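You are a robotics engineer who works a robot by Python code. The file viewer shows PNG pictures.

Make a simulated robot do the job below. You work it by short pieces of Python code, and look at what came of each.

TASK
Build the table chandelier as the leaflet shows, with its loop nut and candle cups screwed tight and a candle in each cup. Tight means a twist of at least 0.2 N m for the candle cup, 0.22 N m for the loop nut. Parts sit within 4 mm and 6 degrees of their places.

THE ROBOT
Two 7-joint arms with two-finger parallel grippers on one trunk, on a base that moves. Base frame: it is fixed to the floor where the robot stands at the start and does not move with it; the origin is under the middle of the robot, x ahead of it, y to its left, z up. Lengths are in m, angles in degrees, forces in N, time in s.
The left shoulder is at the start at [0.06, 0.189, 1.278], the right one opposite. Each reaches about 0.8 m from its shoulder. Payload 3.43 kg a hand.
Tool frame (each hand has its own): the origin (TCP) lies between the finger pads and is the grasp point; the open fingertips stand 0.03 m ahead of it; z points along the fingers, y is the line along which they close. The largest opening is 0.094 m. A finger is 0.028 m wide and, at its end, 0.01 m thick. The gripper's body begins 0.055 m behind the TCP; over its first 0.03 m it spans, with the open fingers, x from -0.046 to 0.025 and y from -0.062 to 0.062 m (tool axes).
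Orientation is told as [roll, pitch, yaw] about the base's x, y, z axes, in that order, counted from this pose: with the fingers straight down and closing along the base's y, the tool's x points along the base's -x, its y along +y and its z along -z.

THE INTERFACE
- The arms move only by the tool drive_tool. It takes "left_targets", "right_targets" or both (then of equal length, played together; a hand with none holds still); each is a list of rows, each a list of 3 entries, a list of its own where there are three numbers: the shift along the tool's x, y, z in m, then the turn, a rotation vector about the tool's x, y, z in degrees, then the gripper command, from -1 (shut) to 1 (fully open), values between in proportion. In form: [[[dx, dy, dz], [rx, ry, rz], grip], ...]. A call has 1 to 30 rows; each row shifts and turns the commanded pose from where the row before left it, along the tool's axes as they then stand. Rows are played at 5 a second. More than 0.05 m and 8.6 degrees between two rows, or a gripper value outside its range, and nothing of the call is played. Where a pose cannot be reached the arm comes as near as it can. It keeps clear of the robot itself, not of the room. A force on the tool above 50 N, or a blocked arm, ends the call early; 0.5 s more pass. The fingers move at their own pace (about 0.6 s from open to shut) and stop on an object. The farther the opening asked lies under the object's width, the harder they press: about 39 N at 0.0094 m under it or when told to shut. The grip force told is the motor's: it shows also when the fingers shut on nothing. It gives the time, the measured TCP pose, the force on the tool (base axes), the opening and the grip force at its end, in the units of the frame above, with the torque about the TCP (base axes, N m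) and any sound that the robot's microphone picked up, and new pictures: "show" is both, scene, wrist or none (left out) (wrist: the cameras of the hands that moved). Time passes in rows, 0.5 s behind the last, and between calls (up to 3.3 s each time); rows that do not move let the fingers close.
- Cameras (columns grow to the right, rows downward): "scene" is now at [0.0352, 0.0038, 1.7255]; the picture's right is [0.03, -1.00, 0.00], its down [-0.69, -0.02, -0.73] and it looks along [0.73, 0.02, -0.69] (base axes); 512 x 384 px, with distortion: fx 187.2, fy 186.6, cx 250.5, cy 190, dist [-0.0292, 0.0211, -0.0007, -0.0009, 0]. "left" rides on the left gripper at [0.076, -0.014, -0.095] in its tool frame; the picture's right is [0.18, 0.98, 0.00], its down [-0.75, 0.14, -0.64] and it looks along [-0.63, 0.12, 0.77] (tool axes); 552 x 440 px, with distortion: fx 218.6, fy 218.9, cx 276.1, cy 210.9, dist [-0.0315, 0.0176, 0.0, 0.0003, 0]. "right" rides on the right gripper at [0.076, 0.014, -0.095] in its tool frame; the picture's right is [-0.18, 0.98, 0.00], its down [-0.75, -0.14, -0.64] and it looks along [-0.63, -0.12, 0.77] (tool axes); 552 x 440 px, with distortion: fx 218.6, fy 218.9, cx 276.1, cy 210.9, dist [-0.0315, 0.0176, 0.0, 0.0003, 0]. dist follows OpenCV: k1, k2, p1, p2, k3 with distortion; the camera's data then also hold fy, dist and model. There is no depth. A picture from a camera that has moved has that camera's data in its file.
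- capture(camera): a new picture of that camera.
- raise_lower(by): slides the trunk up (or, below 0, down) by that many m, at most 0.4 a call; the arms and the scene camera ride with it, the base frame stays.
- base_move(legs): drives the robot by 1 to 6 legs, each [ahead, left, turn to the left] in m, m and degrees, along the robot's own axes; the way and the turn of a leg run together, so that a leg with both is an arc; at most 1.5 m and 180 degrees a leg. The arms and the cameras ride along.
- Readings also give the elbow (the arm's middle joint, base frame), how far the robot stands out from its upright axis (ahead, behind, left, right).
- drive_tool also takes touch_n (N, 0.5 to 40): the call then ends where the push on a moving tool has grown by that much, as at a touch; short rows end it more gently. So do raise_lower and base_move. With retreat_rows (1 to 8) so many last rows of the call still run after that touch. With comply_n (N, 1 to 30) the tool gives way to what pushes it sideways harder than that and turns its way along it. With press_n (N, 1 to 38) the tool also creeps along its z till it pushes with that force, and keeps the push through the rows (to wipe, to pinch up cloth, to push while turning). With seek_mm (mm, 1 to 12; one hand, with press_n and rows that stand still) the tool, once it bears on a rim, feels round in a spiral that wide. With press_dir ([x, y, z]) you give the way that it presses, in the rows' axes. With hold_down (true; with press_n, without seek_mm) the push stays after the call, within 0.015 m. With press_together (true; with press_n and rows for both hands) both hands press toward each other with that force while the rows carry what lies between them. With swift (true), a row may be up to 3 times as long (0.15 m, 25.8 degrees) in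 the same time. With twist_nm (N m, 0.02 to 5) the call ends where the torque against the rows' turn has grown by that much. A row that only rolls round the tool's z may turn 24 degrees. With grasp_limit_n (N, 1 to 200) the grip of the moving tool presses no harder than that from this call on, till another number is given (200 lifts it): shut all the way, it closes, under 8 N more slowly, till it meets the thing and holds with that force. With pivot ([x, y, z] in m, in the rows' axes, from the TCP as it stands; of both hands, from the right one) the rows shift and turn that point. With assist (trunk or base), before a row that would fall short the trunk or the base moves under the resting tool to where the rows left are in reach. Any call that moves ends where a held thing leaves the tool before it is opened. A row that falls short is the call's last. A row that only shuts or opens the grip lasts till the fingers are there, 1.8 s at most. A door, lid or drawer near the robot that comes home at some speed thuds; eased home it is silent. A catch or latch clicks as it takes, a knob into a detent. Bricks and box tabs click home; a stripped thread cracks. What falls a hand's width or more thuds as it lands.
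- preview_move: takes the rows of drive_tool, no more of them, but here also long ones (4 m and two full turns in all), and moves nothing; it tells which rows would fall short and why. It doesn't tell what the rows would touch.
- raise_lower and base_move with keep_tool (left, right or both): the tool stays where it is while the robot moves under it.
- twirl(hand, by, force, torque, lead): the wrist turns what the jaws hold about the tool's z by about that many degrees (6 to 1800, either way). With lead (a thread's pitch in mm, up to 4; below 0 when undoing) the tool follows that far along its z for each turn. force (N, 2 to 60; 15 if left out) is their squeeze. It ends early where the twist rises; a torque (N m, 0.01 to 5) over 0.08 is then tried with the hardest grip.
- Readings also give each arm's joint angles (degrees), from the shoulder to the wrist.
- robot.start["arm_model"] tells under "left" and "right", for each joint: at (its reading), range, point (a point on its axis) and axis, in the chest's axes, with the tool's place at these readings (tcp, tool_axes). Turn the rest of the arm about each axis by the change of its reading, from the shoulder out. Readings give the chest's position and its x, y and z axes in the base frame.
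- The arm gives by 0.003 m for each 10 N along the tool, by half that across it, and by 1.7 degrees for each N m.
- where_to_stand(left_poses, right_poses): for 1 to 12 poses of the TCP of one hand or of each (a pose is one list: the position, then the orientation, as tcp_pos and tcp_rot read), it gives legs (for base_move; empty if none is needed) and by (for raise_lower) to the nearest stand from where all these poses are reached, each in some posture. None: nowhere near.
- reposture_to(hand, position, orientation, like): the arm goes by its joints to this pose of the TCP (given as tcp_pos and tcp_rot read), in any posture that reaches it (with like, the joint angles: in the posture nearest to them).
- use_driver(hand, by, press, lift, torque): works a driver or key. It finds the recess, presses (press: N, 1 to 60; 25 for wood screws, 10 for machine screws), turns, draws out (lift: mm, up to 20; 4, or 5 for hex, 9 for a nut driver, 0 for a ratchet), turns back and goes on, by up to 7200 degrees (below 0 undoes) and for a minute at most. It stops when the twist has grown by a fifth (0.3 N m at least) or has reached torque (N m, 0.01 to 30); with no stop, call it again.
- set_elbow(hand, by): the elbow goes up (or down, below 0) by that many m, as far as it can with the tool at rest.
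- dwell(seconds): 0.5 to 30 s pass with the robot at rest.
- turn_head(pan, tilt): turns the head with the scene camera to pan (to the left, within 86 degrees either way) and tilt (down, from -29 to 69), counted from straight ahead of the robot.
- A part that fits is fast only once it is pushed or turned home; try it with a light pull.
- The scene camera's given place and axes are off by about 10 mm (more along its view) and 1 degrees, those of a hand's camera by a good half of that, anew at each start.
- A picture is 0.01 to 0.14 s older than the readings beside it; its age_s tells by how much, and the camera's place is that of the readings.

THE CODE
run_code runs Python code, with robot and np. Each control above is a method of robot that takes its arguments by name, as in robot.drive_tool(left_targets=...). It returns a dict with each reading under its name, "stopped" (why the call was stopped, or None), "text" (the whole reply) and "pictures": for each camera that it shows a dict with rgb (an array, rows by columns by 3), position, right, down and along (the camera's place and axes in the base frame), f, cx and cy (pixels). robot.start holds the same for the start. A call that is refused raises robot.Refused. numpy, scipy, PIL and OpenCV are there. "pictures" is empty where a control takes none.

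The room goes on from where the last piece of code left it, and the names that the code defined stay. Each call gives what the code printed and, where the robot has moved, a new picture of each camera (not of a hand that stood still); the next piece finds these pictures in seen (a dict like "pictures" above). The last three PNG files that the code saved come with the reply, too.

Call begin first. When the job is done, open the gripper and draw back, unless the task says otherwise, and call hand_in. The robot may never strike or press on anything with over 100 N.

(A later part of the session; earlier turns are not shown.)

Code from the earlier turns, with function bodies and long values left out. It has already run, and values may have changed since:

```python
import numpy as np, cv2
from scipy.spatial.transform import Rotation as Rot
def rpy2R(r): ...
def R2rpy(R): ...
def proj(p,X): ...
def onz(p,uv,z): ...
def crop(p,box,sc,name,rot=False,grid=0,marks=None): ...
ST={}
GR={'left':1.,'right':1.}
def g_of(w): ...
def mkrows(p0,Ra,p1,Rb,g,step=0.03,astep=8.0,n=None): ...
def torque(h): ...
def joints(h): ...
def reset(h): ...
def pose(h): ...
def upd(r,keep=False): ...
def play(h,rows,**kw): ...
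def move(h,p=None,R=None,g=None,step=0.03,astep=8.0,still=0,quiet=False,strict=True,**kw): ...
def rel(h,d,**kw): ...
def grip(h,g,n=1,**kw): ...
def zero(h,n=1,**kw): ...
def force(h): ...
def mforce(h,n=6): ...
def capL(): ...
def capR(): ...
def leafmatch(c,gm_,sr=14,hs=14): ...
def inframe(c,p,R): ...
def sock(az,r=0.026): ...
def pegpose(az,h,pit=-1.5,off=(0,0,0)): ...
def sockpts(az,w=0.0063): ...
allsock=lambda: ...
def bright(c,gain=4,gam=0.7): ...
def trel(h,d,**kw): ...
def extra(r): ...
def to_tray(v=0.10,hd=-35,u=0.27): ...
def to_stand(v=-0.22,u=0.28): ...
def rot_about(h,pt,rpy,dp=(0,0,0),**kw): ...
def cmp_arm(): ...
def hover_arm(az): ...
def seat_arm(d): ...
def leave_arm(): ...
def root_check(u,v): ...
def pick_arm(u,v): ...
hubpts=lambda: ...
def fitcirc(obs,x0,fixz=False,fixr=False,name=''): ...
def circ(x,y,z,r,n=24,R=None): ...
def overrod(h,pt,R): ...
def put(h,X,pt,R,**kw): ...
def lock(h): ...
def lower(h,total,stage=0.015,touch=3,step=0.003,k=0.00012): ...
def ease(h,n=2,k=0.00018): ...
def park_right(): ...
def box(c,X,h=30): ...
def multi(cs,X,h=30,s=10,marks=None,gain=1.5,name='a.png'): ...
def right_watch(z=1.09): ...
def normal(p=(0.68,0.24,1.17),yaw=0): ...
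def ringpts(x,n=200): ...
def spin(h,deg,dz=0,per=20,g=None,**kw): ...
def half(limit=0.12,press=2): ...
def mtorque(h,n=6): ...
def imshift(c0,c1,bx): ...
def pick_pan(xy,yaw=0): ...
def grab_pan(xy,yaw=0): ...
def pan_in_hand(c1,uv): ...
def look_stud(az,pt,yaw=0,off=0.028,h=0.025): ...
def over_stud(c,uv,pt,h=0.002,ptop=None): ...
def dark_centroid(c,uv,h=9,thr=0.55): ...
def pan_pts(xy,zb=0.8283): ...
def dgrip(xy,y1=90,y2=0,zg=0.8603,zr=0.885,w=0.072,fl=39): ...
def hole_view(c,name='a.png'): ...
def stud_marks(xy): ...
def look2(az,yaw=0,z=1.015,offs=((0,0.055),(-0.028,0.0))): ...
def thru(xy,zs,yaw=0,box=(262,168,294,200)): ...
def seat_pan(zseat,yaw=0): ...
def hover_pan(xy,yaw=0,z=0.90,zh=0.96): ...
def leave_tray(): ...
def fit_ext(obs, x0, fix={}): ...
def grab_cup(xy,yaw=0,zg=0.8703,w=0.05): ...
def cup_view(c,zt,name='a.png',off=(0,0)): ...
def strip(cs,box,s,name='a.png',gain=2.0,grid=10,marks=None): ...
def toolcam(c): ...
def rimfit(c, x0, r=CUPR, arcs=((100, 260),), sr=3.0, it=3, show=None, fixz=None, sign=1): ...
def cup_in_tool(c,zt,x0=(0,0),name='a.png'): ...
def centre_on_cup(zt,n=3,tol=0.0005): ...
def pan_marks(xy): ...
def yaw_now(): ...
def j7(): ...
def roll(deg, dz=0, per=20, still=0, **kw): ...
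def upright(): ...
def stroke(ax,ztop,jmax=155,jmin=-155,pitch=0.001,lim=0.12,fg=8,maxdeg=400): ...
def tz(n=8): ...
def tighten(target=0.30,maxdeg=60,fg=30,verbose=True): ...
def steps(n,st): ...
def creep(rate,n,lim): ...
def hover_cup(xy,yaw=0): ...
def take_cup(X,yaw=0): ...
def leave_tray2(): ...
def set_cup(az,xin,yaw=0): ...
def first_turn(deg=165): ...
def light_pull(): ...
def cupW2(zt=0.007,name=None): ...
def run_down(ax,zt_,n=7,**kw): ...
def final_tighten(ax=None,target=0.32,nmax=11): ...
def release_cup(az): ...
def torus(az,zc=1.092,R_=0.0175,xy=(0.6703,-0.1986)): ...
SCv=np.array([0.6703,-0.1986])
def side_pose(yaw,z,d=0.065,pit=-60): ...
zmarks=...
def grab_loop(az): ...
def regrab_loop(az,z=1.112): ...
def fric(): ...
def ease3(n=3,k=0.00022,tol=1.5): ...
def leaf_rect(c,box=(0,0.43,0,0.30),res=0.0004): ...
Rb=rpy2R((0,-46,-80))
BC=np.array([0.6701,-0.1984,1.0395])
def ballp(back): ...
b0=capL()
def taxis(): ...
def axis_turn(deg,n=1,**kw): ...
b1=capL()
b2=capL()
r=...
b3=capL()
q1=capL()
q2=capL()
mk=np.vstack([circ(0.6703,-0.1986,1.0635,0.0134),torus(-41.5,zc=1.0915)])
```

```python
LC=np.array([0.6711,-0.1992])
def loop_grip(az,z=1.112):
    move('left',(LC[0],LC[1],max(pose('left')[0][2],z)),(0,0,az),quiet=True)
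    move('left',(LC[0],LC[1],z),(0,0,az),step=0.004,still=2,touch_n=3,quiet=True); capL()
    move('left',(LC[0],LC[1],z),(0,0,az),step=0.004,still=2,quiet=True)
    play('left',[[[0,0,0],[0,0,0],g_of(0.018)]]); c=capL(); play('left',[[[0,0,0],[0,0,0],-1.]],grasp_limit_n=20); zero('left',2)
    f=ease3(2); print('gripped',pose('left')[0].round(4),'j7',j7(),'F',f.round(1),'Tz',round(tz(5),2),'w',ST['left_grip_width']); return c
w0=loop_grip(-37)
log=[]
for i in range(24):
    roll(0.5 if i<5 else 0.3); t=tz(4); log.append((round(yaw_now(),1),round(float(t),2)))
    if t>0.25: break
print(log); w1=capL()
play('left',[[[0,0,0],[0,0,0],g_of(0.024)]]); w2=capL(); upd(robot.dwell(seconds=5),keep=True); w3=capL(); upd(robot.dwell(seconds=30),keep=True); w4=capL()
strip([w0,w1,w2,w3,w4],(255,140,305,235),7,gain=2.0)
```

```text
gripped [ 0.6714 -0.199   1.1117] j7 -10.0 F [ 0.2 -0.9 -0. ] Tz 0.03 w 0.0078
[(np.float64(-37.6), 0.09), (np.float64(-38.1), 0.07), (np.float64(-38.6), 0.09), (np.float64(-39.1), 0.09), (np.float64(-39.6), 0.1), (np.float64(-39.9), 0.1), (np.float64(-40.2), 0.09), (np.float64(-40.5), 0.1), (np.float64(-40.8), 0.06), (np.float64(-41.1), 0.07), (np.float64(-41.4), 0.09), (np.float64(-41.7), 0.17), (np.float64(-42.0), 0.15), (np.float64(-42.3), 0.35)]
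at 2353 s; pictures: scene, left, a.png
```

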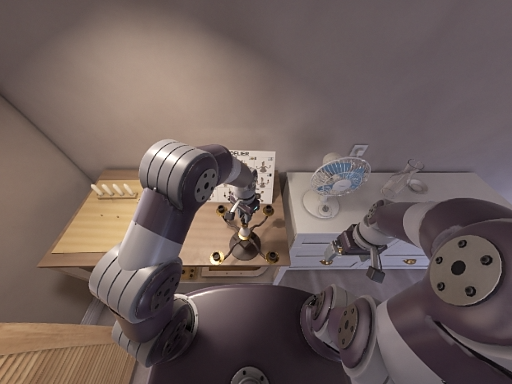

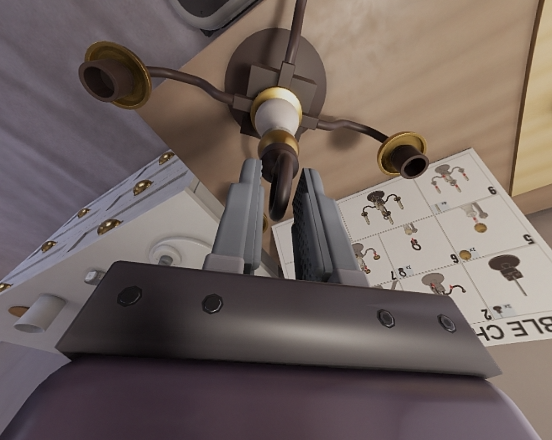

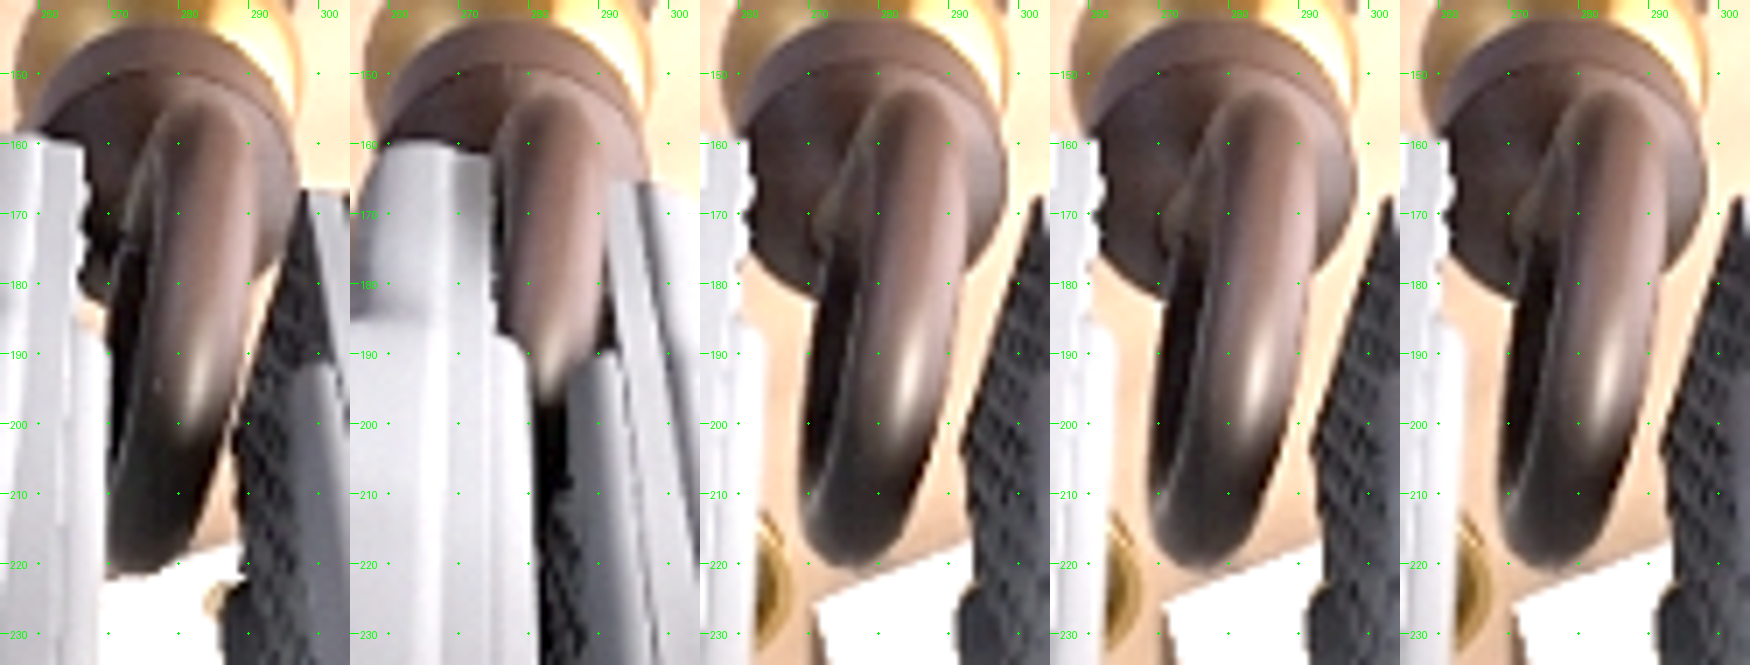

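```python
UN=[0.0]
def loop_regrip(j_to,z):
    # open wide enough to clear the loop, roll to j7=j_to (180 deg from the last grip), close again
    play('left',[[[0,0,0],[0,0,0],g_of(0.02)]]); play('left',[[[0,0,0],[0,0,0],g_of(0.066)]])
    y=yaw_now(); d=j_to-j7(); d=180*np.round(d/180); roll(-d,per=20)
    az=y+d; az=(az+180)%360-180
    for i in range(2): move('left',(LC[0],LC[1],z),(0,0,az),step=0.003,still=2,quiet=True); capL()
    play('left',[[[0,0,0],[0,0,0],g_of(0.018)]]); play('left',[[[0,0,0],[0,0,0],-1.]],grasp_limit_n=20); zero('left',2); return ease3(2)
def unscrew(deg,lift=0.00125):
    n=int(np.ceil(deg/45)); 
    for i in range(n):
        d=deg/n; r=roll(-d,dz=-lift*d/360,per=9,twist_nm=0.2); UN[0]+=d; f=ease3(2,tol=2.5); f=mforce('left',4)
        print(round(UN[0]),'z',pose('left')[0][2].round(4),'F',f.round(1),'Tz',round(tz(3),2),r['stopped'] or '',extra(r) or '')
        if r['stopped']: return False
    return True
play('left',[[[0,0,0],[0,0,0],-1.]],grasp_limit_n=20); zero('left',2); print(ease3(2).round(1),j7())
unscrew(100)
loop_regrip(j7()-180,1.1125); unscrew(180)
loop_regrip(j7()-180,1.113); unscrew(180)
```

```text
[ 0.6  1.1 -0.1] -14.5
33 z 1.1116 F [ 0.4  2.1 -0.3] Tz -0.03  
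67 z 1.1116 F [-2.   1.8 -0.1] Tz -0.04  
100 z 1.1117 F [-1.9  1.5  0.2] Tz -0.03  
145 z 1.1127 F [ 0.9 -0.6  2.3] Tz 0.01  
190 z 1.1129 F [-2.5 -0.8 -0.2] Tz 0.03  
235 z 1.113 F [1.  1.7 2.7] Tz 0.04  
280 z 1.1132 F [ 0.2  1.6 -0.4] Tz -0.01  
325 z 1.1132 F [ 0.8 -1.   2.4] Tz 0.03  
370 z 1.1133 F [1.2 1.8 2.1] Tz 0.04  
415 z 1.1135 F [0.4 1.9 0. ] Tz 0.03  
460 z 1.1138 F [0.1 1.5 0.3] Tz 0.01
at 2433 s; pictures: scene, left
```

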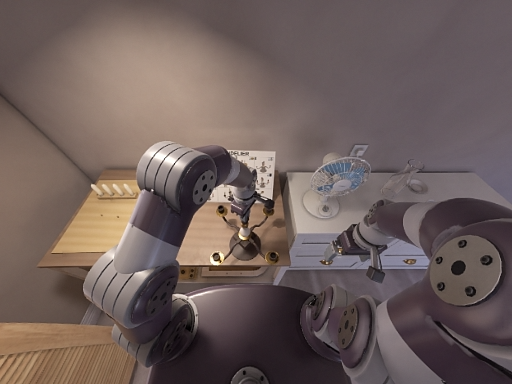

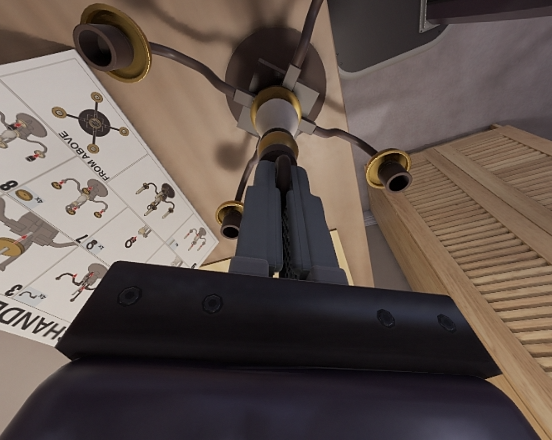

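```python
unscrew(42); print(fric(),j7(),yaw_now()); AZN=yaw_now()
grip('left',g_of(0.02)); grip('left',g_of(0.05))
p=pose('left')[0]; move('left',(p[0],p[1],1.17),upright(),step=0.01,quiet=True)
move('left',(0.68,-0.07,1.16),(0,0,0),quiet=True)
move('left',(0.68,-0.06,1.10),(0,-15,-50),g=g_of(0.06),step=0.02,astep=6,quiet=True)
BC=np.array([0.6708,-0.1989,1.0395])
move('left',ballp(0.07),Rb,step=0.012,astep=4,still=2,touch_n=3,quiet=True); reset('left'); capL()
p,R=side_pose(-80,1.048,d=0.06,pit=-46); move('left',p,R,step=0.008,still=2,touch_n=3); g1=capL(); print(g1['position'])
u,v=proj(g1,np.r_[SCv,1.045]).astype(int)
crop(g1,(u-26,v-30,u+26,v+36),14,'a.png',grid=0,rot=True,marks=proj(g1,zmarks(np.arange(1.02,1.071,0.005),0.018)))
```

```text
502 z 1.1139 F [1.4 2.2 2.4] Tz 0.0  
(0.008, 0.005, -0.001) 128.0 100.3721876330815
left pos [ 0.6707 -0.1993  1.1135] rot [ -0.1  -0.1 100.3] Fm [0.5 0.9 0.6] T [-0.    0.03 -0.03] w 0.0198 gf 0.0 stop: None 
left pos [ 0.6705 -0.199   1.1135] rot [ -0.2  -0.1 100.4] Fm [-0.1  0.2 -0.2] T [0.   0.01 0.01] w 0.0499 gf 0.0 stop: None 
left pos [ 0.6621 -0.1415  1.0447] rot [ -0.8 -46.  -79.8] Fm [0.3 0.1 0. ] T [-0.05  0.01 -0.01] w 0.0597 gf 0.0 stop: None 
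[ 0.6251 -0.0306  1.0529]
at 2459 s; pictures: scene, left, a.png
```

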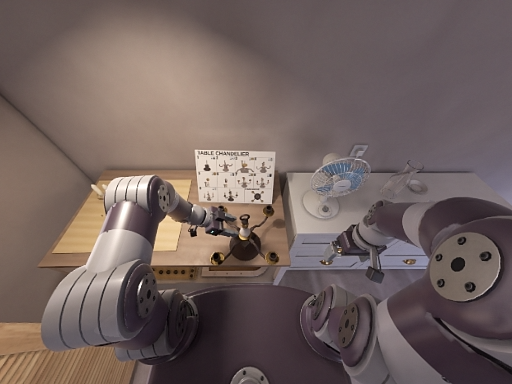

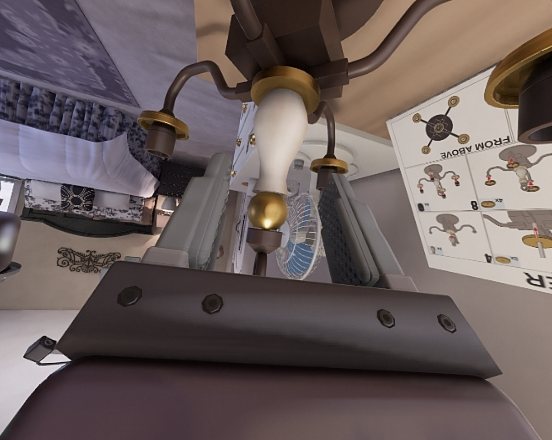

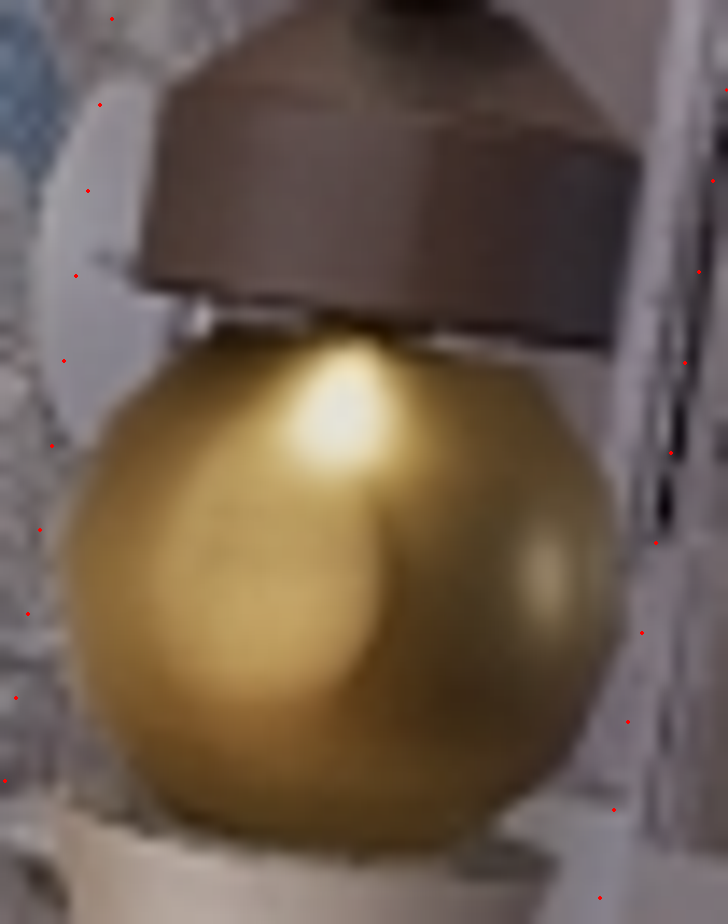

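```python
r=move('left',ballp(0.045)+[0,0,0.003],Rb,step=0.006,still=2,touch_n=3,quiet=True); capL()
r=move('left',ballp(0.023)+[0,0,0.003],Rb,step=0.004,still=2,touch_n=3); assert not r['stopped']
grip('left',g_of(0.040)); grip('left',-1,grasp_limit_n=8); zero('left',2); print(ease3(3).round(1),ST['left_grip_width'])
grip('left',-1,n=2,grasp_limit_n=22); print(ease3(3).round(1),ST['left_finger_force']); b4=capL()
for d in(4,4,-4,-4):
    ease3(2); t0=taxis(); r=axis_turn(d,5,twist_nm=0.35); print(d,'t0',t0,'end',taxis(),torque('left').round(2),force('left').round(1),r['stopped'],R2rpy(pose('left')[1]).round(1))
b5=capL(); strip([b4,b5],(240,130,320,280),6,gain=1.5)
```

```text
left pos [ 0.6677 -0.1821  1.0585] rot [ -0.  -46.  -79.9] Fm [ 0.3  0.2 -0.4] T [-0.01  0.01 -0.02] w 0.0597 gf 0.0 stop: None 
left pos [ 0.6675 -0.1822  1.0585] rot [ -0.1 -46.  -79.9] Fm [ 0.3  0.1 -0.2] T [-0.01  0.03  0.01] w 0.0405 gf 0.1 stop: None 
left pos [ 0.6675 -0.1823  1.0587] rot [ -0.1 -45.9 -79.9] Fm [ 0.5 -0.2  0.1] T [-0.   -0.01  0.  ] w 0.0326 gf 8.6 stop: None 
[ 1.1 -0.8  0.1] 0.0326
left pos [ 0.6675 -0.1823  1.0587] rot [ -0.1 -45.9 -79.9] Fm [ 0.6 -1.4 -0.2] T [-0.02 -0.03 -0.01] w 0.0321 gf 22.7 stop: None 
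[ 0.4 -0.  -0. ] 22.5
4 t0 -0.0 end -0.01 [ 0.02  0.02 -0.01] [ 0.4 -0.2  0.2] None [ -0.1 -45.8 -76. ]
4 t0 0.0 end 0.0 [ 0.03 -0.01  0.01] [ 0.3  0.3 -0.3] None [ -0.1 -45.8 -72. ]
-4 t0 -0.02 end -0.02 [ 0.02  0.03 -0.04] [-1.2 -0.8 -0.4] None [ -0.1 -45.8 -75.9]
-4 t0 -0.01 end -0.01 [ 0.03  0.01 -0.01] [-0.2  0.2 -0.7] None [ -0.1 -45.8 -79.9]
at 2481 s; pictures: scene, left, a.png
```

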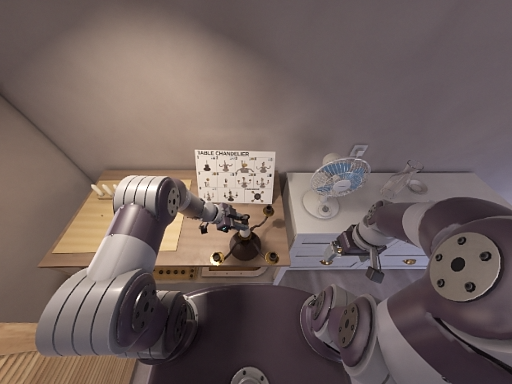

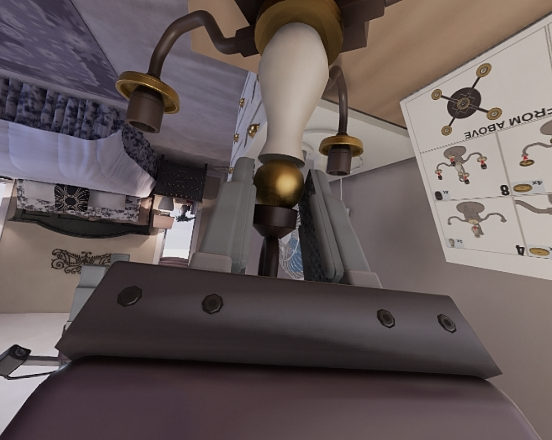

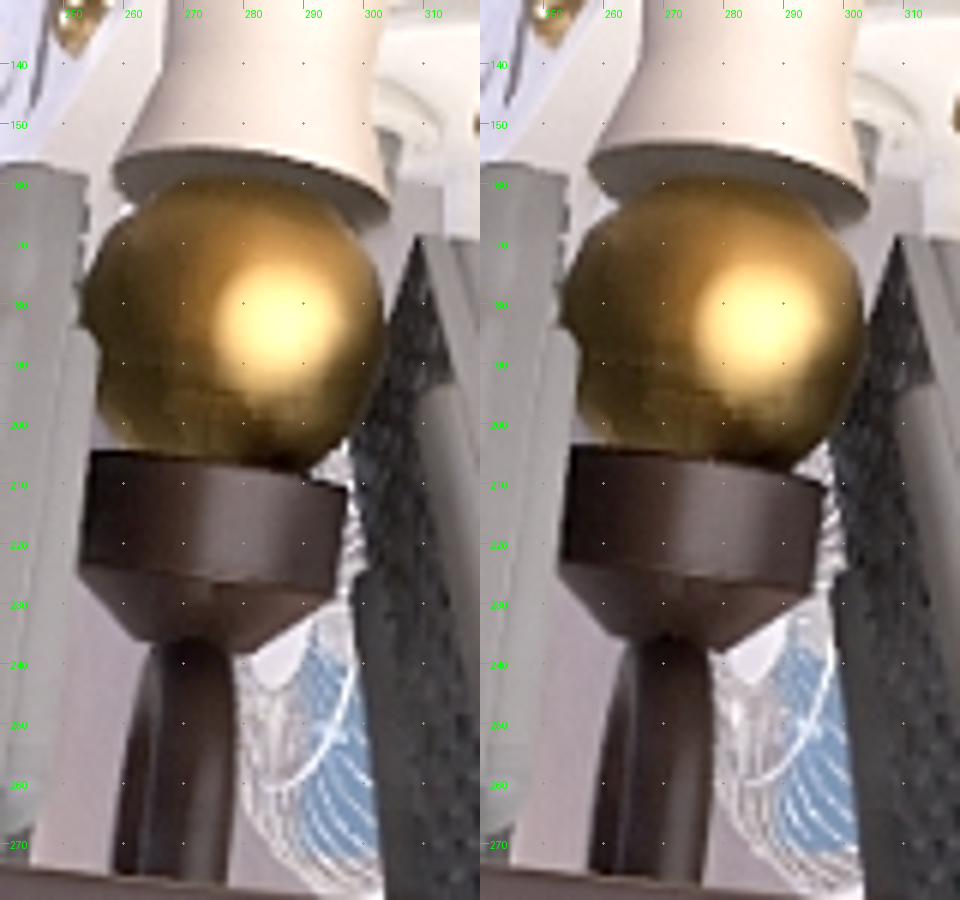

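```python
grip('left',g_of(0.038)); grip('left',g_of(0.06))
trel('left',(0,0,-0.05),step=0.01,quiet=True)
move('left',(0.665,-0.07,1.12),(0,-25,-60),step=0.015,astep=5,quiet=True)
move('left',(0.665,-0.07,1.17),(0,0,-20),step=0.02,astep=5,quiet=True); reset('left')
move('left',(0.67,-0.12,1.17),(0,0,AZN),quiet=True)
move('left',(LC[0],LC[1],1.16),(0,0,AZN),still=2,quiet=True); reset('left'); c=capL()
move('left',(LC[0],LC[1],1.135),(0,0,AZN),step=0.008,still=2,quiet=True); c=capL()
ms=multi([c],(LC[0],LC[1],1.085),h=40,s=9,gain=2.0,marks=torus(AZN,zc=1.093,xy=LC)); joints('left')
```

```text
left pos [ 0.6683 -0.1821  1.0593] rot [ -0.1 -45.9 -79.9] Fm [-0.  -0.1 -0.2] T [-0.03 -0.    0.01] w 0.0381 gf 0.0 stop: None 
left pos [ 0.6682 -0.1821  1.0595] rot [ -0.1 -45.9 -79.8] Fm [-0.3 -0.  -0.1] T [-0.02 -0.01 -0.04] w 0.0603 gf 0.0 stop: None 
[-26.8, 14.8, 24.9, 97.2, 0.2, 42.8, 127.4] elbow [ 0.486 -0.107  1.518] chest z 1.2617
at 2494 s; pictures: scene, left, a.png
```

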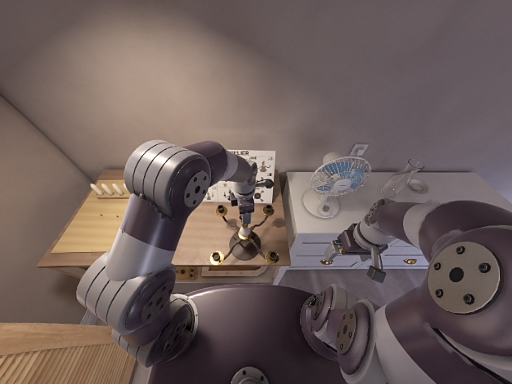

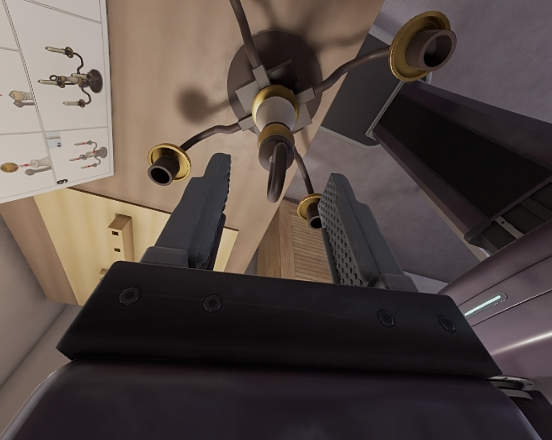

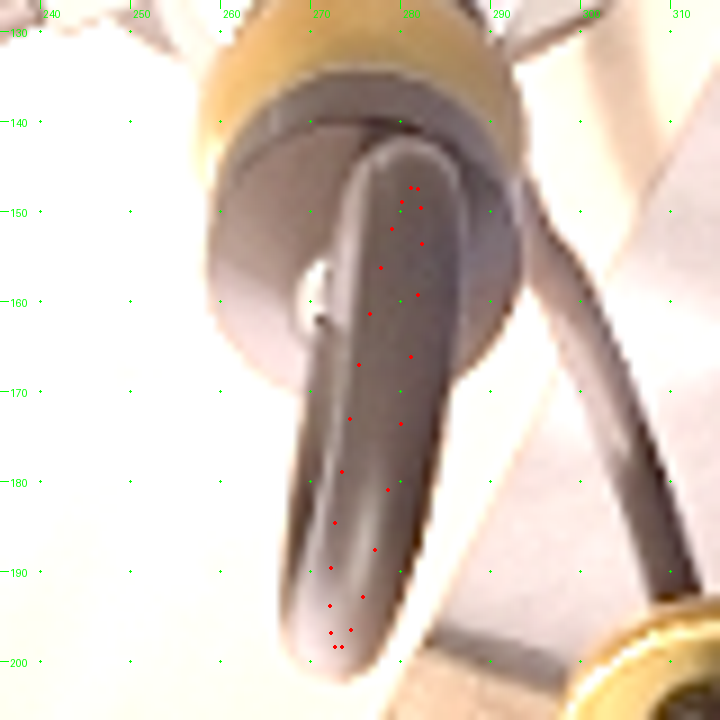

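```python
loop_grip(AZN,z=1.1137)
def unscrew2(deg):
    n=int(np.ceil(deg/45))
    for i in range(n):
        d=deg/n; fz=mforce('left',3)[2]; dz=0.00125*d/360+np.clip(fz+2.0,-2,2)*0.00025
        r=roll(-d,dz=-dz,per=9,twist_nm=0.2); UN[0]+=d; f=ease3(2,tol=2.5); f=mforce('left',4)
        print(round(UN[0]),'z',pose('left')[0][2].round(4),'F',f.round(1),r['stopped'] or '',extra(r) or '')
        if r['stopped']: return False
    return True
for k in range(3):
    z=1.112+UN[0]/360*0.00125
    loop_regrip(j7()-180,z); unscrew2(180)
```

```text
gripped [ 0.6703 -0.1997  1.1143] j7 128.1 F [-1.7 -1.   1.4] Tz 0.03 w 0.0075
547 z 1.1143 F [ 1.  -0.8  2.2]  
592 z 1.1141 F [-0.4 -1.1 -4.1]  
637 z 1.1137 F [ 0.2 -0.6 -0. ]  
682 z 1.1141 F [-0.   1.9 -3. ]  
727 z 1.1149 F [ 0.4 -0.8  0. ]  
772 z 1.1155 F [-0.4  1.6 -3.5]  
817 z 1.1154 F [-0.5 -1.1 -2.7]  
862 z 1.1152 F [ 2.4 -0.9 -0.1]  
907 z 1.1157 F [-1.2 -0.8  2. ]  
952 z 1.1163 F [1.6 2.  2.6]  
997 z 1.117 F [ 0.5 -0.9 -0.2]  
1042 z 1.1164 F [ 0.7  1.6 -0.1]
at 2592 s; pictures: scene, left
```

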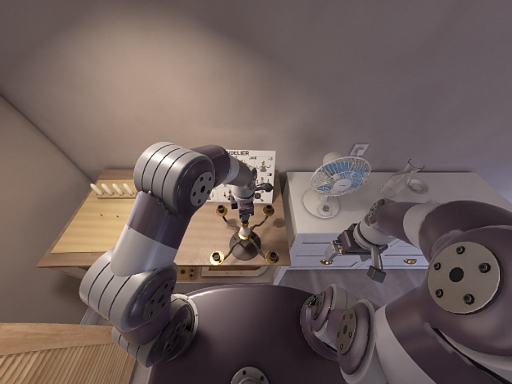

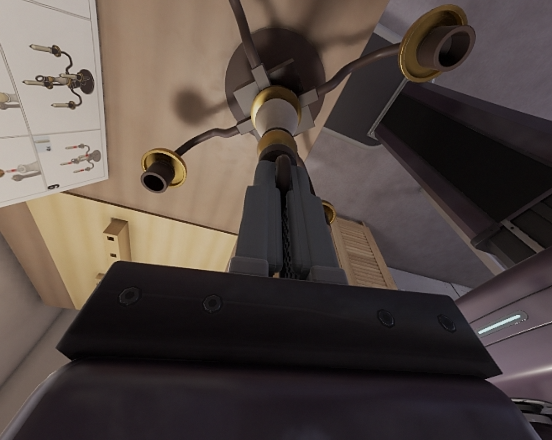

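```python
def is_free():
    z0=pose('left')[0][2]
    for i in range(4):
        rel('left',(0,0,0.0008),still=3,quiet=True); f=force('left'); f=mforce('left',3)
        if f[2]<-2.8:
            rel('left',(0,0,-0.0006),still=1,quiet=True); return False
    print('free, lifted',round(pose('left')[0][2]-z0,4),f.round(1)); return True
free=is_free(); print(free)
while not free and UN[0]<1700:
    z=1.112+UN[0]/360*0.00125
    if j7()>100: loop_regrip(j7()-180,z)
    r=roll(-45,dz=-0.00016,per=9,twist_nm=0.2); UN[0]+=45; ease3(2,tol=2.5); free=is_free(); print(UN[0],free,r['stopped'] or '',extra(r) or '',j7(),pose('left')[0].round(4))
    if r['stopped']: break
```

```text
False
1087.0 False   -7.6 [ 0.6715 -0.1984  1.116 ]
1132.0 False   37.3 [ 0.6709 -0.1987  1.1164]
1177.0 False   82.2 [ 0.67   -0.1994  1.1159]
1222.0 False   127.6 [ 0.67   -0.1994  1.1171]
1267.0 False   -6.9 [ 0.6702 -0.1998  1.1152]
1312.0 False   38.2 [ 0.6702 -0.1998  1.1156]
1357.0 False   83.1 [ 0.6702 -0.1998  1.1159]
1402.0 False   128.0 [ 0.6705 -0.1992  1.116 ]
1447.0 False   -7.2 [ 0.6711 -0.1988  1.1185]
1492.0 False   37.8 [ 0.6713 -0.1987  1.1179]
1537.0 False   82.6 [ 0.6712 -0.1987  1.1169]
1582.0 False   127.6 [ 0.6711 -0.1986  1.1167]
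free, lifted 0.0024 [ 0.2 -0.1 -0.8]
1627.0 True   -6.4 [ 0.6721 -0.2004  1.1201]
at 2715 s; pictures: scene, left
```

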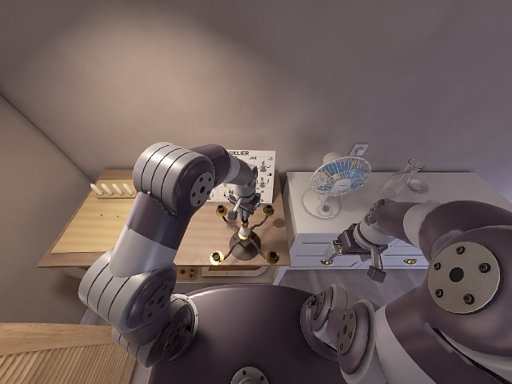

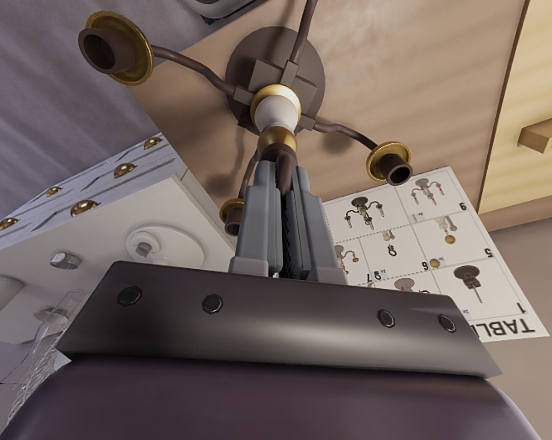

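```python
pF=pose('left')[0].copy(); yF=yaw_now()
rel('left',(0,0,0.014),step=0.002,still=2,touch_n=4)
c0=capL()
R=rpy2R((0,0,yF)); move('left',np.r_[LC,pF[2]+0.014]+R@np.array([-0.03,0,0]),R,step=0.01,still=2,quiet=True); c=capL()
ms=multi([c0,c],(LC[0],LC[1],1.056),h=24,s=14,gain=1.3,marks=np.array([[LC[0],LC[1],1.060],[LC[0],LC[1],1.0535]])); print(yF,j7())
```

```text
left pos [ 0.6721 -0.2007  1.134 ] rot [  0.3   0.  -34.1] Fm [-0.  -0.  -0.4] T [-0.01 -0.04  0.01] w 0.0077 gf 23.8 stop: None 
-34.111506302068896 -6.6
at 2718 s; pictures: scene, left, a.png
```

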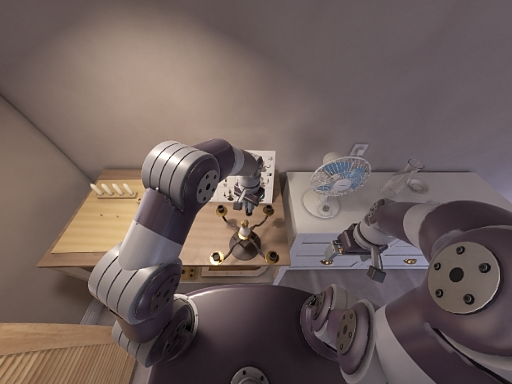

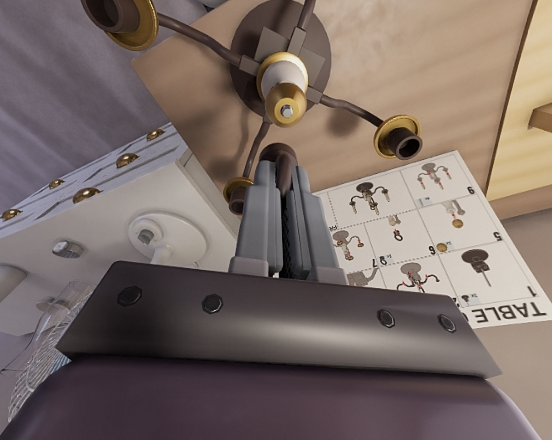

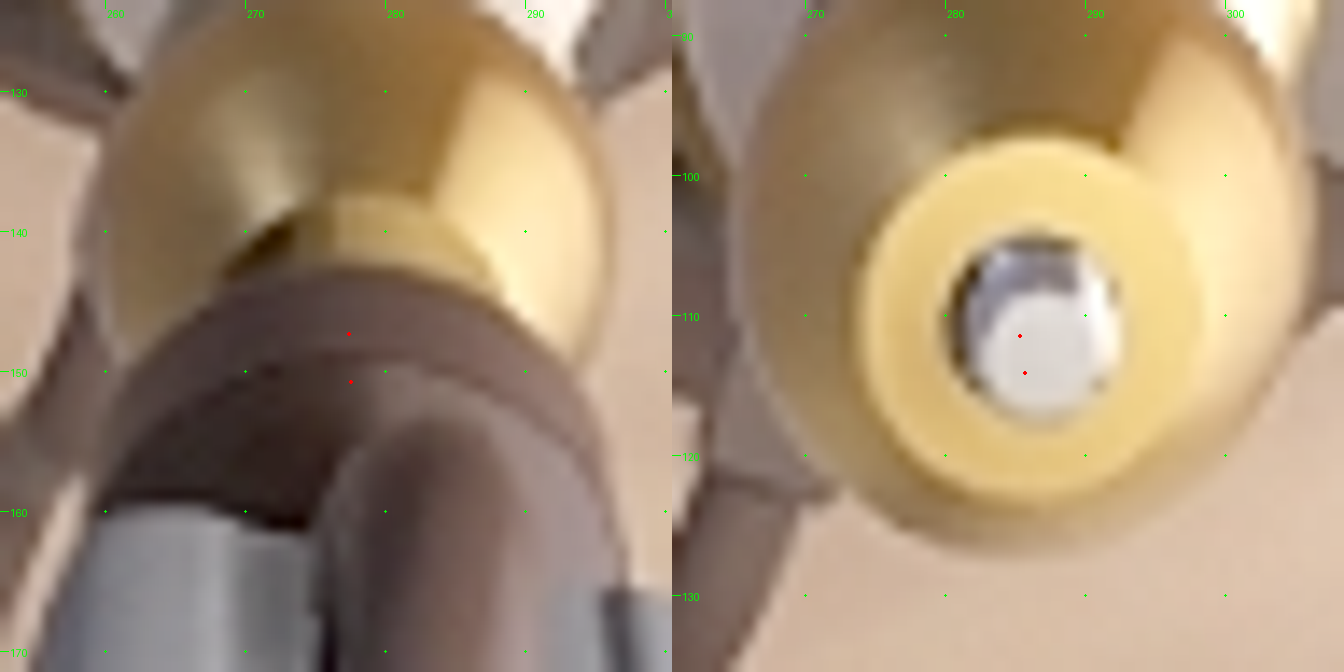

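```python
rt_=onz(c,(286.7,112.7),1.060); print(rt_,pF)
xy=(rt_[:2]+LC)/2
move('left',(xy[0],xy[1],1.134),R,step=0.01,still=2,quiet=True); capL()
move('left',(xy[0],xy[1],1.124),R,step=0.004,still=2); capL()
r=move('left',(xy[0],xy[1],1.1150),R,step=0.003,still=3)
print(mforce('left').round(1),pose('left')[0].round(4),j7()); print(ease3(3).round(1))
```

```text
[ 0.6704 -0.1982  1.06  ] [ 0.6721 -0.2004  1.1201]
left pos [ 0.6709 -0.1986  1.1239] rot [ -0.   -0.  -34.1] Fm [-0.   0.1 -1.2] T [0.01 0.03 0.  ] w 0.0077 gf 23.7 stop: None 
left pos [ 0.671  -0.1988  1.1153] rot [ -0.   -0.  -34.1] Fm [ 1.1 -1.8  4.6] T [0.02 0.11 0.03] w 0.0077 gf 24.0 stop: None 
[ 0.7 -2.3  4.4] [ 0.671  -0.1988  1.1153] -7.3
[ 2.2 -0.3  3.5]
at 2727 s; pictures: scene, left
```

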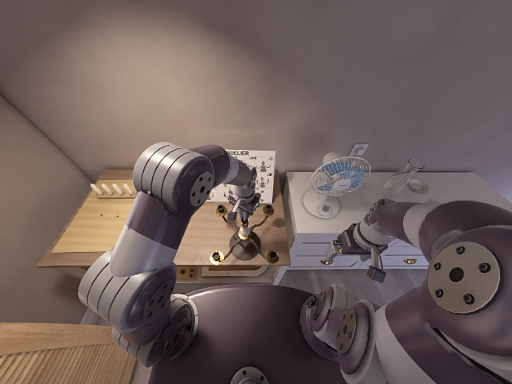

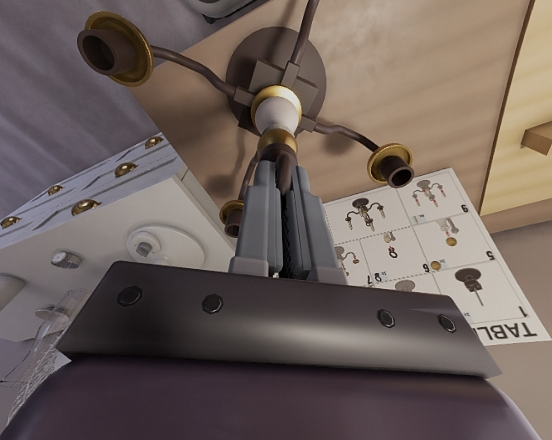

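```python
SCW=[0.0]; PROF=[]
def screw(deg,st=45,per=9,lim=0.15,push=1.0):
    n=int(np.ceil(deg/st))
    for i in range(n):
        d=deg/n; fz=mforce('left',3)[2]; dz=0.0011*d/360+np.clip(push-fz,-2,2)*0.0002
        j0=j7(); r=roll(d,dz=dz,per=per,twist_nm=lim); SCW[0]+=(d if not r['stopped'] else j0-j7()); t=tz(6); f=ease3(2,tol=2.5)
        PROF.append((SCW[0],t)); print(round(SCW[0]),'Tz',round(t,3),'F',f.round(1),r['stopped'] or '',extra(r) or '')
        if r['stopped']: return False
    return True
screw(90,push=3)
free=is_free(); print('free',free)
if not free:
    for k in range(6):
        loop_regrip(j7()+180,1.1168-SCW[0]/360*0.0011)
        if not screw(180,st=60,per=12): break
```

```text
45 Tz -0.033 F [0.5 1.7 2. ]  
90 Tz 0.02 F [-0.9  2.2  4.9]  
free False
150 Tz -0.02 F [-2.4 -0.4 -0.2]  
210 Tz 0.015 F [-0.1  2.   0.2]  
270 Tz 0.033 F [0.7 2.2 4.4]  
330 Tz -0.008 F [-2.1 -0.6 -0. ]  
390 Tz 0.008 F [0.5 2.4 1.6]  
450 Tz 0.008 F [ 0.9 -0.8 -0.3]  
510 Tz 0.017 F [-1.8  1.6 -0.2]  
570 Tz -0.03 F [0.9 1.9 0.3]  
630 Tz -0.0 F [ 0.4  2.2 -0.2]  
690 Tz -0.025 F [ 1.3 -0.8  2.2]  
750 Tz -0.043 F [ 1.  -0.7  2.2]  
810 Tz -0.038 F [ 0.9 -0.8  2.1]  
870 Tz -0.037 F [ 0.8 -0.8  2.1]  
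930 Tz -0.018 F [0.4 2.  0.1]  
990 Tz 0.003 F [ 1.2 -0.9  2.2]  
1050 Tz -0.042 F [0.9 1.6 2.1]  
1110 Tz 0.022 F [-2.  -0.6 -0.2]  
1170 Tz -0.03 F [1.3 1.9 2.2]
at 2914 s; pictures: scene, left
```

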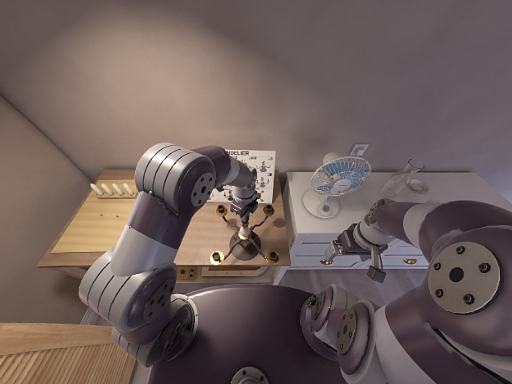

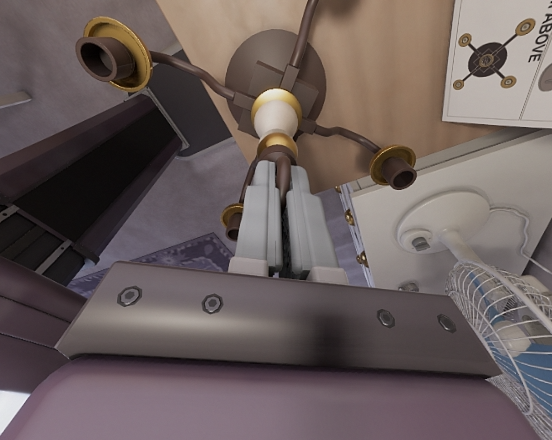

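```python
def loop_regrip(j_to,z,fg=20):
    play('left',[[[0,0,0],[0,0,0],g_of(0.02)]]); play('left',[[[0,0,0],[0,0,0],g_of(0.066)]])
    y=yaw_now(); d=j_to-j7(); d=180*np.round(d/180)
    if d: roll(-d,per=20)
    az=y+d; az=(az+180)%360-180
    for i in range(2): move('left',(LC[0],LC[1],z),(0,0,az),step=0.003,still=2,quiet=True); capL()
    play('left',[[[0,0,0],[0,0,0],g_of(0.018)]]); play('left',[[[0,0,0],[0,0,0],-1.]],grasp_limit_n=fg); zero('left',2); return ease3(2)
ok=True
for k in range(2):
    loop_regrip(j7()+180,1.1168-SCW[0]/360*0.0011,fg=10); print('gf',ST['left_finger_force'])
    ok=screw(180,st=20,per=4,lim=0.13)
    if not ok or PROF[-1][1]>0.15: break
print(j7(),yaw_now())
```

```text
gf 29.0
1190 Tz 0.008 F [ 0.7 -0.8  2.4]  
1210 Tz -0.032 F [-2.3 -0.7  1.3]  
1230 Tz 0.005 F [-2.  -0.8  0.1]  
1250 Tz -0.017 F [-1.6 -1.   1.6]  
1270 Tz -0.012 F [ 0.6 -0.6  0.1]  
1290 Tz 0.008 F [ 1.1 -0.9  1.8]  
1310 Tz 0.027 F [ 0.5 -1.  -0. ]  
1330 Tz 0.015 F [0.4 2.  1.7]  
1350 Tz -0.028 F [ 1.2 -0.9  2.2]  
gf 30.2
1370 Tz -0.003 F [ 0.3 -1.  -0.2]  
1390 Tz -0.005 F [1.2 2.  2.3]  
1410 Tz 0.008 F [1.  1.9 2.4]  
1430 Tz 0.01 F [ 0.2 -0.9  0.4]  
1450 Tz 0.06 F [1.  2.1 2.5]  
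1470 Tz 0.048 F [ 0.7 -0.7  2.1]  
1490 Tz 0.063 F [ 0.9 -0.9  2.1]  
1510 Tz 0.05 F [-1.8 -1.   1.5]  
1530 Tz 0.052 F [ 1. -1.  2.]  
-97.9 -124.96925500145028
at 3035 s; pictures: scene
```

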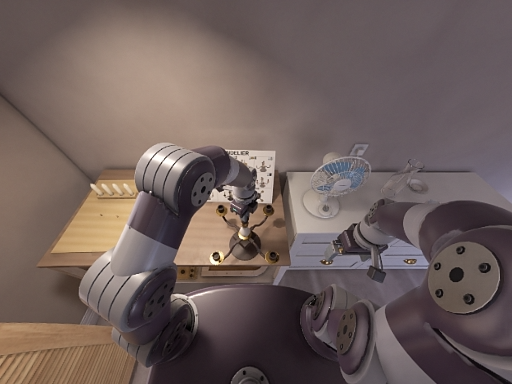

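```python
for k,v in extra(ST).items(): print(k,':',str(v)[:200])
print(r['text'][:1500])
```

```text
arm_model : {'left': {'at': [42.97, 18.19, 25.71, 104.12, -0.01, 31.97, -42.97], 'range': [[-129.0, 129.0], [-18.0, 155.0], [-26.0, 95.0], [2.0, 147.0], [-164.0, 164.0], [-115.0, 55.0], [-172.0, 172.0]], 'point':
left hand out of reach, approached as far as the arm can : row 12 (row 12: joint 6 at its end (1 is at the shoulder); short by 0.003 m and 4.0 degrees)
the left tool went since the first touch : [0.0002, -0.0006, 0.0]
right hand out of reach, approached as far as the arm can : row 1
clock: 2721.5
left_tcp_pos: [0.7012, -0.0002, 1.1172]
left_tcp_rot: [-0.1, -0.2, -17.5]
left_contact_force: [1.8, -1.5, 4.2]
left_mean force: [1.55, -1.41, 4.55]
left_ft_torque: [-0.01, 0.11, 0.03]
left_grip_width: 0.0077
left_finger_force: 24.0
left_joint angles: [-26.5, 15.4, 28.3, 95.9, 0.2, 40.2, -7.3]
left_elbow: [0.4997, 0.0375, 1.5069]
right_tcp_pos: [0.6147, -0.3402, 1.1842]
right_tcp_rot: [-0.2, 0.0, 15.8]
right_contact_force: [0.5, 0.8, 0.5]
right_mean force: [-0.19, 0.32, -0.17]
right_ft_torque: [-0.01, 0.02, 0.0]
right_grip_width: 0.094
right_finger_force: 0.2
right_joint angles: [29.9, -18.4, 18.4, 139.2, -0.3, 40.6, -29.4]
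right_elbow: [0.4161, -0.2902, 1.5739]
left joints allow a turn about the tool's z of: [160.0, -180.0]
trunk travel left (down, up): [-0.834, 0.156]
robot x, y, heading: [0.3218, -0.1305, 16.0]
stands out: [0.453, 0.262, 0.275, 0.347]
chest position: [0.3215, -0.1293, 1.2613]
chest axes: [[0.9606, 0.2779, -0.0005], [-0.2779, 0.9606, 0.0011], [0.0008, -0.0009, 1.0]]
head pan, tilt: [0.1, 50.0]
stops so far: 3
at 3035 s; pictures: none, as the robot has not moved
```

```python
loop_regrip(j7()+180,1.112,fg=20)
ok=screw(60,st=20,per=2,lim=0.13)
log=[]
if ok:
    for i in range(60):
        st=1.0 if SCW[0]<1612 else 0.5
        roll(st); SCW[0]+=st; t=torque('left')[2]
        if t>0.12: t=tz(5)
        log.append((round(SCW[0],1),round(float(t),2)))
        if t>0.16: break
print(log,yaw_now(),mforce('left').round(1))
```

```text
1532 Tz -0.027 F [ 0.5 -0.9  0.1] stopped in row 3 (left hand): the torque grew by the amount asked; the commanded pose is now the measured one 
[] 53.3 [ 0.4 -1.  -0.1]
at 3053 s; pictures: scene, left
```

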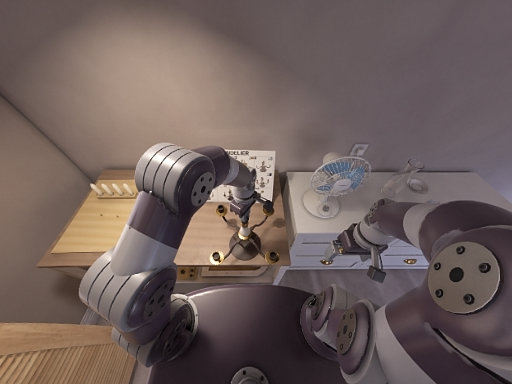

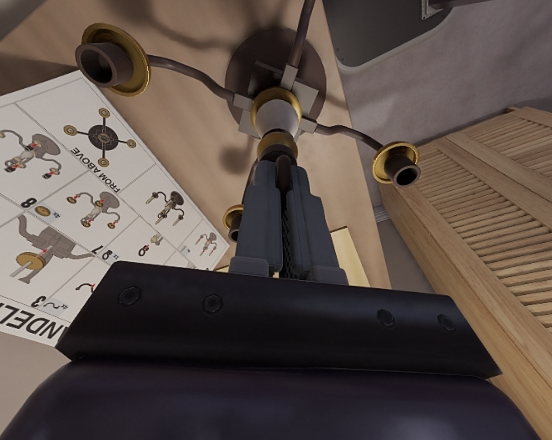

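```python
log=[]
for i in range(12):
    roll(1.0); SCW[0]+=1; t=tz(4); log.append((round(SCW[0],1),round(float(t),2)))
    if t>0.25: break
print(log,mforce('left').round(1))
```

```text
[(1532.8, 0.08), (1533.8, 0.06), (1534.8, 0.05), (1535.8, 0.08), (1536.8, 0.09), (1537.8, 0.07), (1538.8, 0.09), (1539.8, 0.07), (1540.8, 0.05), (1541.8, 0.05), (1542.8, 0.09), (1543.8, 0.09)] [ 0.4 -0.8 -0.3]
at 3074 s; pictures: scene, left
```

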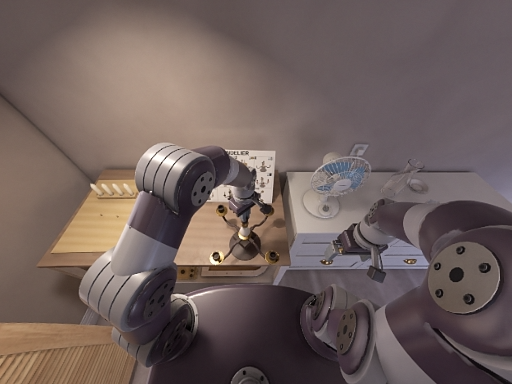

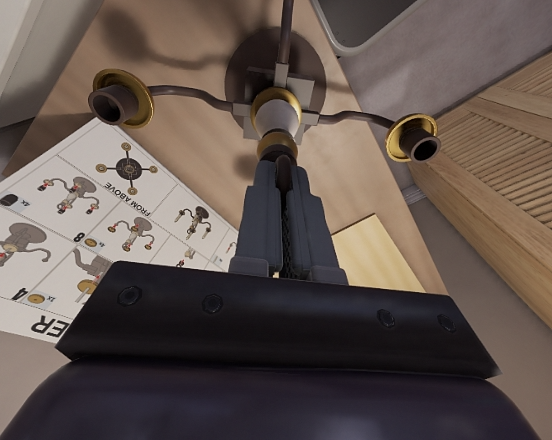

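```python
log=[]
for i in range(5):
    j0=j7(); r=roll(11,dz=0.00003,per=1.1,twist_nm=0.14); SCW[0]+=j0-j7(); log.append((round(SCW[0]),round(float(torque('left')[2]),2),round(float(tz(4)),2),bool(r['stopped'])))
    if r['stopped']: break
    ease3(1,tol=2.5)
print(log); log=[]
for i in range(70):
    st=0.6
    roll(st); SCW[0]+=st; t=torque('left')[2]
    if t>0.13: t=tz(5)
    log.append((round(SCW[0],1),round(float(t),2)))
    if t>0.16: break
print(log,yaw_now(),mforce('left').round(1))
```

```text
[(1555, 0.17, 0.08, False), (1565, 0.16, 0.08, False), (1576, 0.15, 0.08, False), (1587, 0.12, 0.08, False), (1588, -0.06, -0.06, True)]
[(1589.0, 0.07), (1589.6, 0.08), (1590.2, 0.09), (1590.8, 0.07), (1591.4, 0.08), (1592.0, 0.13), (1592.6, 0.25)] -8.099999999999998 [ 0.4 -0.9  0.1]
at 3114 s; pictures: scene, left
```

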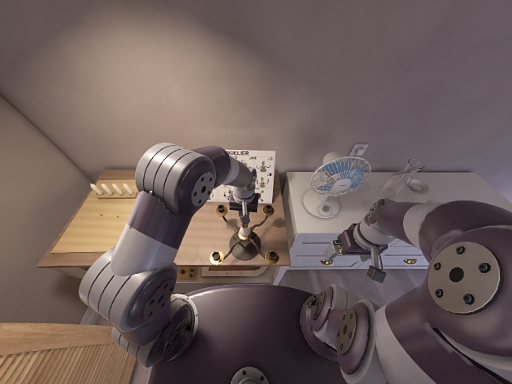

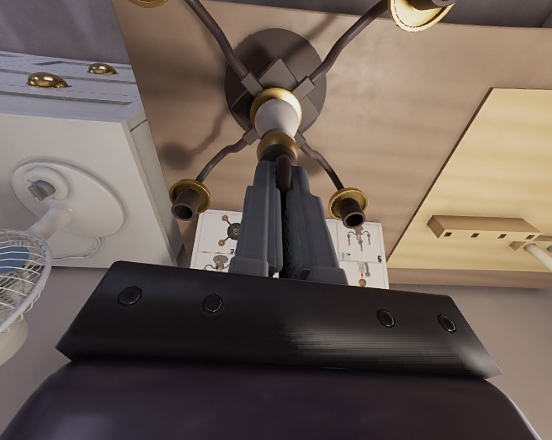

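```python
YS=yaw_now()
def to_zero():
    for i in range(4):
        t=tz(4)
        if abs(t)<0.03: break
        roll(-float(np.clip(t/0.4,-0.8,0.8)))
    return t
def home(target=0.2):
    d=(yaw_now()-YS)-1.5
    if d>0: roll(d,per=1.2)
    for i in range(14):
        roll(0.4); t=tz(4)
        if t>target: break
    return t
for lim in(0.28,0.22,0.17):
    t0=to_zero(); y0=yaw_now(); r=play('left',[[[0,0,0],[0,0,-3.0],-1.]]*4,twist_nm=lim)
    print('limit',lim,'t0',round(t0,2),'turned',round(yaw_now()-y0,1),'T end',torque('left')[2].round(2),'tripped' if r['stopped'] else 'no trip',extra(r) or '')
    print(' home',round(home(),2),round(yaw_now(),1))
    if r['stopped']: break
```

```text
limit 0.28 t0 0.03 turned 12.0 T end -0.19 no trip 
 home 0.24 -8.2
limit 0.22 t0 0.07 turned 12.0 T end -0.13 no trip 
 home 0.23 -8.2
limit 0.17 t0 0.07 turned 12.0 T end -0.13 no trip 
 home 0.23 -8.2
at 3164 s; pictures: scene
```

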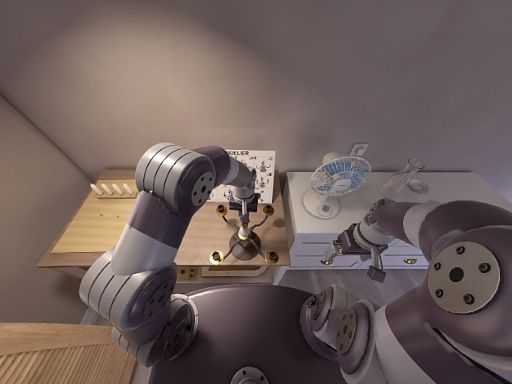

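```python
ease3(2); back=[]; fwd=[]; tot=0
for i in range(14):
    r=play('left',[[[0,0,-0.00001],[0,0,-3.0],-1.]]*4); tot+=12; back.append((tot,round(float(torque('left')[2]),2)))
    if np.linalg.norm(force('left')[:2])>3: ease3(1,tol=2.5)
print('undo',back,j7())
for i in range(13):
    r=play('left',[[[0,0,0.00001],[0,0,3.0],-1.]]*4); tot-=12; fwd.append((tot,round(float(torque('left')[2]),2)))
    if np.linalg.norm(force('left')[:2])>3: ease3(1,tol=2.5)
print('tighten',fwd,yaw_now(),mforce('left').round(1))
```

```text
undo [(12, -0.16), (24, -0.13), (36, -0.12), (48, -0.09), (60, -0.13), (72, -0.12), (84, -0.11), (96, -0.13), (108, -0.11), (120, -0.1), (132, -0.11), (144, -0.05), (156, -0.01), (168, -0.01)] 173.4
tighten [(156, 0.1), (144, 0.11), (132, 0.12), (120, 0.07), (108, 0.13), (96, 0.11), (84, 0.17), (72, -0.06), (60, 0.12), (48, 0.1), (36, 0.19), (24, 0.13), (12, 0.54)] -8.500922583170368 [-1.5  0.7 -0. ]
at 3211 s; pictures: scene
```

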